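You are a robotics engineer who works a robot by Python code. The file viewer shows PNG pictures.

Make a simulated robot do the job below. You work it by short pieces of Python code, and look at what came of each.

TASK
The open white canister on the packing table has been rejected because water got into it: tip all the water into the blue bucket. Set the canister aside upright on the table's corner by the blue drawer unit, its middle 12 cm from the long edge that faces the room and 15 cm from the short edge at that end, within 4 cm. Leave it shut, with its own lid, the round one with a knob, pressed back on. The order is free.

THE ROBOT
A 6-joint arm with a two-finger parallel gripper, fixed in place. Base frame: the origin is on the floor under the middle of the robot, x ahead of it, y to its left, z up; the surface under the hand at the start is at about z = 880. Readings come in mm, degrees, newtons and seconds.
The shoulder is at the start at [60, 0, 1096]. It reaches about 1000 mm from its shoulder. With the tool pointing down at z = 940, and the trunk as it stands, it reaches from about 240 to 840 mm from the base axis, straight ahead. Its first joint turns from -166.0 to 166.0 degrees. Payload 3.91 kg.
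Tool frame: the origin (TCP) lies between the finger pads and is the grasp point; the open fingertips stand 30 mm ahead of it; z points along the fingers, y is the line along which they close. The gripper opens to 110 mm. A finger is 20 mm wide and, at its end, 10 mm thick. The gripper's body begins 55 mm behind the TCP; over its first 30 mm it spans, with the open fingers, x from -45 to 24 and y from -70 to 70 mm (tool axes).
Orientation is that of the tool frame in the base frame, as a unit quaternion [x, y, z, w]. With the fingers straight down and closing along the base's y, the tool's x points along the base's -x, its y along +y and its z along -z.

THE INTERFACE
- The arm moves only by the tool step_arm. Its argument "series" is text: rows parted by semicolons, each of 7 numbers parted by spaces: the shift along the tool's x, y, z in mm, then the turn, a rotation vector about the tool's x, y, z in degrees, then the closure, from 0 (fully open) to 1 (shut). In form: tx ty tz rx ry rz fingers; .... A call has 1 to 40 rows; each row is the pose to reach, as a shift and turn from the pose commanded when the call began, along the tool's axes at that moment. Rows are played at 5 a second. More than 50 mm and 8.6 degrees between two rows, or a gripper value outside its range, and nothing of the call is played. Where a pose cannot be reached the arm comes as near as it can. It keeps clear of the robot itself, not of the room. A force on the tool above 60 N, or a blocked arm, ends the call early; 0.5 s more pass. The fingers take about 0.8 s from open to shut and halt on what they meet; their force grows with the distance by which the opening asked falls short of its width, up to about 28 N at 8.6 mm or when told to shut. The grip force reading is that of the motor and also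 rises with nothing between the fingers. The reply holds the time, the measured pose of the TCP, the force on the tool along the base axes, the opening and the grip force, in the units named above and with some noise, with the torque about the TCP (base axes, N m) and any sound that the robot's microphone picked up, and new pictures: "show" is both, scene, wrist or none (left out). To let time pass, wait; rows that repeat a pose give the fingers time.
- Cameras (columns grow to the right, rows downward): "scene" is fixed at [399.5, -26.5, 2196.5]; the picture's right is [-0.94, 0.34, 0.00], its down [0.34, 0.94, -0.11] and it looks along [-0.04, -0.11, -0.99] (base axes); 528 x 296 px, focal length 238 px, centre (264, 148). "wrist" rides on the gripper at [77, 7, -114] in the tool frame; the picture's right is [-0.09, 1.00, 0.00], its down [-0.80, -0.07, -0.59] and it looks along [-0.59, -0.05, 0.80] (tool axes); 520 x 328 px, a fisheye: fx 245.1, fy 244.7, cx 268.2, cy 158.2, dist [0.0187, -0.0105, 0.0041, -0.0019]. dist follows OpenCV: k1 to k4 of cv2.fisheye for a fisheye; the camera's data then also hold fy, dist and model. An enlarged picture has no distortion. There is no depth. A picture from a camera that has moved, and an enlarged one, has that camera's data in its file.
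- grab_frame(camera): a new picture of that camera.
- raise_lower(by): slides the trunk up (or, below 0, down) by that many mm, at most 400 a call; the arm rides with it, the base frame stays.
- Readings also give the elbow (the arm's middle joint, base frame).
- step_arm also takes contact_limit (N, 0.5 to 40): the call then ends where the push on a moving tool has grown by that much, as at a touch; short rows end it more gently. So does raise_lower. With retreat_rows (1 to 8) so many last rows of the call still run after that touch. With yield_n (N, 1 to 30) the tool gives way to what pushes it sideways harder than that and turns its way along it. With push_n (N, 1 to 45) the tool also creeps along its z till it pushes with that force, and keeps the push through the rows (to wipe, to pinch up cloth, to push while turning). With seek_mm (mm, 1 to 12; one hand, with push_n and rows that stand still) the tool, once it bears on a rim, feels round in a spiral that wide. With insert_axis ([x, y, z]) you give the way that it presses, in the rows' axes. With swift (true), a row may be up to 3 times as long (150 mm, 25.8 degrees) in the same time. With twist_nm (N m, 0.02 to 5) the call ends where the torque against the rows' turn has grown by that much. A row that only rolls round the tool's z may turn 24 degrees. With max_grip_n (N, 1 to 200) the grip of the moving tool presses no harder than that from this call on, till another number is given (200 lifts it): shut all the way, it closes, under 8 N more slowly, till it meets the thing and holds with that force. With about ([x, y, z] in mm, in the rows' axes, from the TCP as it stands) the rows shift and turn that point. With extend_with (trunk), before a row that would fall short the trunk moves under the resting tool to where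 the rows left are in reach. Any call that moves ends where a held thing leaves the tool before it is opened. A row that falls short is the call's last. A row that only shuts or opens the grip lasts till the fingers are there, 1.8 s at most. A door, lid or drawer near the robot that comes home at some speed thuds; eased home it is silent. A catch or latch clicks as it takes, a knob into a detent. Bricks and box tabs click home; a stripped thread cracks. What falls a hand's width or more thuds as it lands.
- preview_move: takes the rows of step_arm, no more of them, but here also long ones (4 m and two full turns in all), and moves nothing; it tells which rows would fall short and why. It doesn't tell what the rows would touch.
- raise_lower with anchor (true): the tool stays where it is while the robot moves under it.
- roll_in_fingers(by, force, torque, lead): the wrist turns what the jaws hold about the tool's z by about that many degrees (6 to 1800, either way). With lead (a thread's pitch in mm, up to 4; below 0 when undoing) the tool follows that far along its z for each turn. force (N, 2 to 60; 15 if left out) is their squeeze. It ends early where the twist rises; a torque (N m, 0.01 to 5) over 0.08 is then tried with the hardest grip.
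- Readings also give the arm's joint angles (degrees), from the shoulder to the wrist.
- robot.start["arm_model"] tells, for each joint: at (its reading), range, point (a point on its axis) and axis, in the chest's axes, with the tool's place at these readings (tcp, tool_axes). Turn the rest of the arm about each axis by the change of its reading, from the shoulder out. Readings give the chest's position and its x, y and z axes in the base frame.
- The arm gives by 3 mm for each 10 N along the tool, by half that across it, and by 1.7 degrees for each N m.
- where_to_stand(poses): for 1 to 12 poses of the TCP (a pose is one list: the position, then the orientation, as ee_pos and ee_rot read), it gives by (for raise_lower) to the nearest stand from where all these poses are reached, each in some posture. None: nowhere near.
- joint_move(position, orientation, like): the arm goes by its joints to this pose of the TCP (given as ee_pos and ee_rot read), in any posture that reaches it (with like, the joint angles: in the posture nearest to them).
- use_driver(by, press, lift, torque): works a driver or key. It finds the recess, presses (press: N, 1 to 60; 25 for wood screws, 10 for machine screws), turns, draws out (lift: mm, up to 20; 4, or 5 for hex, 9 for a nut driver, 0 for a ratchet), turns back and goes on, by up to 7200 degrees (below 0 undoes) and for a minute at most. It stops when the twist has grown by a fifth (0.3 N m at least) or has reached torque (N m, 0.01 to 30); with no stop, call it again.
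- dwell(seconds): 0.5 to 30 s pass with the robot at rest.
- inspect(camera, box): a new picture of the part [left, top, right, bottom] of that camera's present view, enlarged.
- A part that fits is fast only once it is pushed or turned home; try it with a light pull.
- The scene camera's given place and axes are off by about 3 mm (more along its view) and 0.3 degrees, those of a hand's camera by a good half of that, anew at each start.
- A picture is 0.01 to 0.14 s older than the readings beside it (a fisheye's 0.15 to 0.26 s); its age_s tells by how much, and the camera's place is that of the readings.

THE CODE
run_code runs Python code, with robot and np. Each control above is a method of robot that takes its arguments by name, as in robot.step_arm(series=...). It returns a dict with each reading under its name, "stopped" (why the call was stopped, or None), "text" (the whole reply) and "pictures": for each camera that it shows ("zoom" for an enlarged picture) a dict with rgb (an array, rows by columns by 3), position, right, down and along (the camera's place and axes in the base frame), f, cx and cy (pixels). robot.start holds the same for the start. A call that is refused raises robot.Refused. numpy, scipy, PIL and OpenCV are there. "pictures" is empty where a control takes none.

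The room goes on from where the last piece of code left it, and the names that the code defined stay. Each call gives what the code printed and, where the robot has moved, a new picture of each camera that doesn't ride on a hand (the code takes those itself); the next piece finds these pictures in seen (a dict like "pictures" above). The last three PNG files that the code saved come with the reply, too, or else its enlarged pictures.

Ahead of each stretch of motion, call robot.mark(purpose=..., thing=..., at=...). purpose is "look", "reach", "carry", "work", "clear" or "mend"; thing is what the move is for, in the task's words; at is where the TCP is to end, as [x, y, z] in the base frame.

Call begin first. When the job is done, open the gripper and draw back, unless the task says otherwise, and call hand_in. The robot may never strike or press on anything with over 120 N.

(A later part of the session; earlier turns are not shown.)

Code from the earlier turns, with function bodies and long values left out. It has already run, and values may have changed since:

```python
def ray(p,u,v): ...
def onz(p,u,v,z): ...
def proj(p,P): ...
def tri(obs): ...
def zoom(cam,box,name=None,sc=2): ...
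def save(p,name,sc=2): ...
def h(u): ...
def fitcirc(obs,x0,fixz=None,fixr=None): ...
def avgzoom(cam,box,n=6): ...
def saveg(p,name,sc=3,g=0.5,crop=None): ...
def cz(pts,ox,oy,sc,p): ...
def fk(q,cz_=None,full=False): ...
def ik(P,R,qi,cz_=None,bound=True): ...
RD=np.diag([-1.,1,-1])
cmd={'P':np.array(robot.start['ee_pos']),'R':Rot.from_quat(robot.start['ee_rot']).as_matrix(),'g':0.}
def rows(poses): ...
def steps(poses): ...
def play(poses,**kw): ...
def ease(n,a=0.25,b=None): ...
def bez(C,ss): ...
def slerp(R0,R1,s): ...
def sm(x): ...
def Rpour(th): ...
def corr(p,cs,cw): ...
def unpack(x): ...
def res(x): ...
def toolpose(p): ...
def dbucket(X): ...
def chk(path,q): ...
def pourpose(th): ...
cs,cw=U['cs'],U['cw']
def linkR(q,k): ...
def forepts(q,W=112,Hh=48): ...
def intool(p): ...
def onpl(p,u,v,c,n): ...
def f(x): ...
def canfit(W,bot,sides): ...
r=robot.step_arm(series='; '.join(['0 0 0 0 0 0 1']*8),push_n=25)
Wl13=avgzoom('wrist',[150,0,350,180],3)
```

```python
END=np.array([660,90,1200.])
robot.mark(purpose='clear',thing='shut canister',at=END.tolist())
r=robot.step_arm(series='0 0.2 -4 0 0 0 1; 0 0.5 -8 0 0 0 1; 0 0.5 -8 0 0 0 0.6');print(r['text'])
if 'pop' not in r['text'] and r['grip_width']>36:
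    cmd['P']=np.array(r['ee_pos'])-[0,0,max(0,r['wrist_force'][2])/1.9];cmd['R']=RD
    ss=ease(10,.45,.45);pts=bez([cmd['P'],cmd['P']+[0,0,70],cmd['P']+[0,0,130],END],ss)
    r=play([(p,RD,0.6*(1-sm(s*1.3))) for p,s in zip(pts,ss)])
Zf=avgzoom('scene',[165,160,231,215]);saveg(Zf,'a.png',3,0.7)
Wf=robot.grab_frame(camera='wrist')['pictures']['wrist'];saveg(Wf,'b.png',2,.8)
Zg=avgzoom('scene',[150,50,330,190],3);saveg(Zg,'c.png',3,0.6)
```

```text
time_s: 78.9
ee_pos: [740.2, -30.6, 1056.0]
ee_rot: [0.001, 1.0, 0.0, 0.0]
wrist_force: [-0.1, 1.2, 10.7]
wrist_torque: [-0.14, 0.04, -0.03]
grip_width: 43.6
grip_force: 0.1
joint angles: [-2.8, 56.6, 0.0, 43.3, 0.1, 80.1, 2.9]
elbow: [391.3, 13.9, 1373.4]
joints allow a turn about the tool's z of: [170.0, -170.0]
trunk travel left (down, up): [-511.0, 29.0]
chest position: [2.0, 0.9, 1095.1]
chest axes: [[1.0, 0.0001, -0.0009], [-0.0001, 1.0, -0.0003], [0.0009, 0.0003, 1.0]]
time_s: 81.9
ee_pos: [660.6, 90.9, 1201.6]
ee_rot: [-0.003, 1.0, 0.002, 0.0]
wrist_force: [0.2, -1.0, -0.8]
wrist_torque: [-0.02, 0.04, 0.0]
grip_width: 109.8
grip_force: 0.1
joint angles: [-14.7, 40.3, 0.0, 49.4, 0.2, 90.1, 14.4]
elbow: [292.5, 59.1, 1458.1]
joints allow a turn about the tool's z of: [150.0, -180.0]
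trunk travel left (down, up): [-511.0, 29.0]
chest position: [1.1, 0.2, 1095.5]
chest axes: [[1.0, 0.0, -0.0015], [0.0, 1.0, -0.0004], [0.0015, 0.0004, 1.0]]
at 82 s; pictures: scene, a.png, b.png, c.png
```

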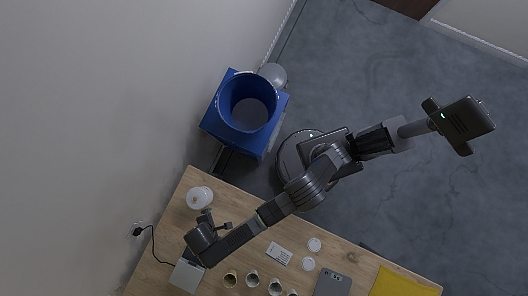

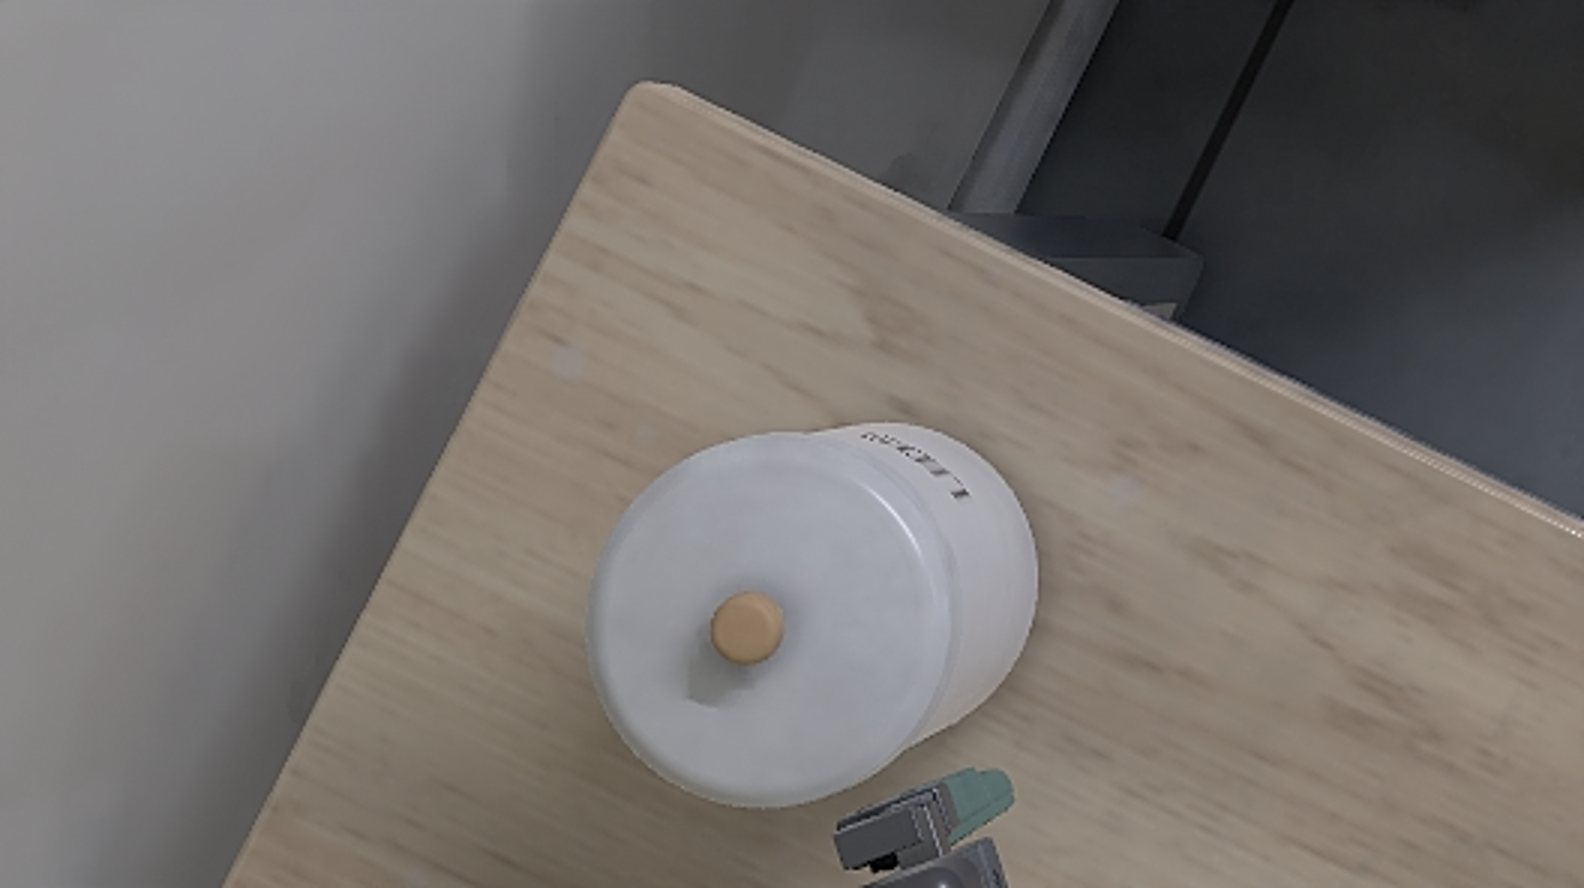

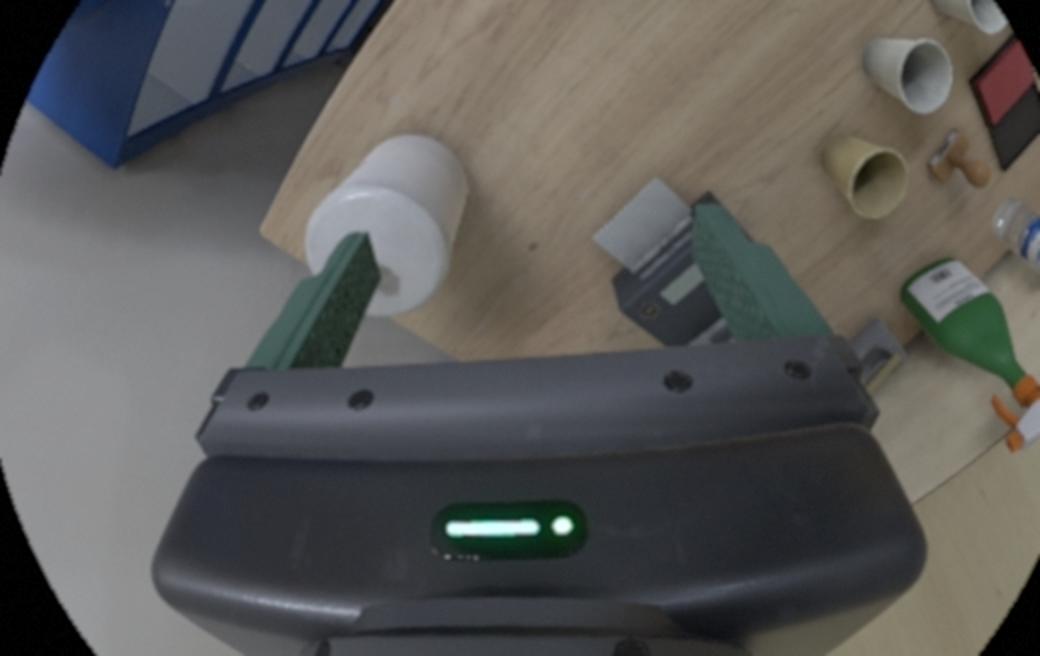

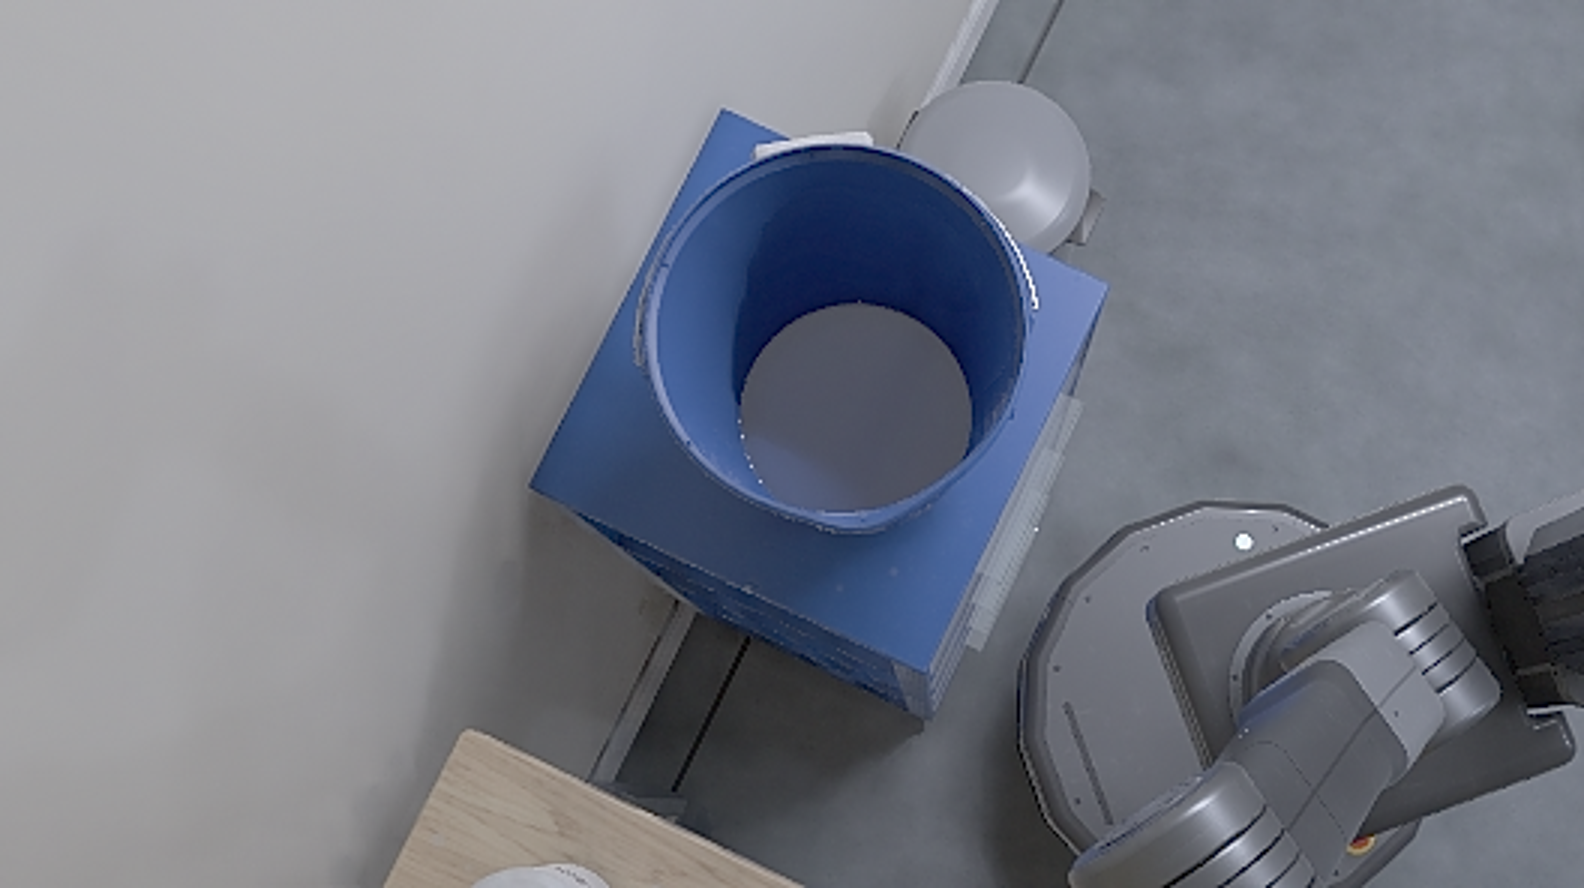

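```python
Sq=corr(Zf,cs,cw)
c=fitcirc(cz([(890,422),(950,438),(1000,480),(1030,535),(1037,590),(1020,655)],0,0,3,Sq),[740,-31,880,53],fixz=880.4,fixr=53.2)[0][:2]
for n,(a,b) in {'long':((690,91),(1580,519)),'short':((620,105),(226,882))}.items():
    A,B=[onz(Sq,u/3,v/3,879)[:2] for u,v in(a,b)];d=(B-A)/np.linalg.norm(B-A);print(n,abs(d[0]*(c-A)[1]-d[1]*(c-A)[0]))
print(c,onz(Sq,747/3,628/3,1039.5))
```

```text
long 119.42957995934458
short 151.71111368249186
[739.8 -31.6] [ 738.5  -31.7 1039.5]
at 82 s; pictures: none, as the robot has not moved
```

Request:
hand_in()

```text
Handed in.
```

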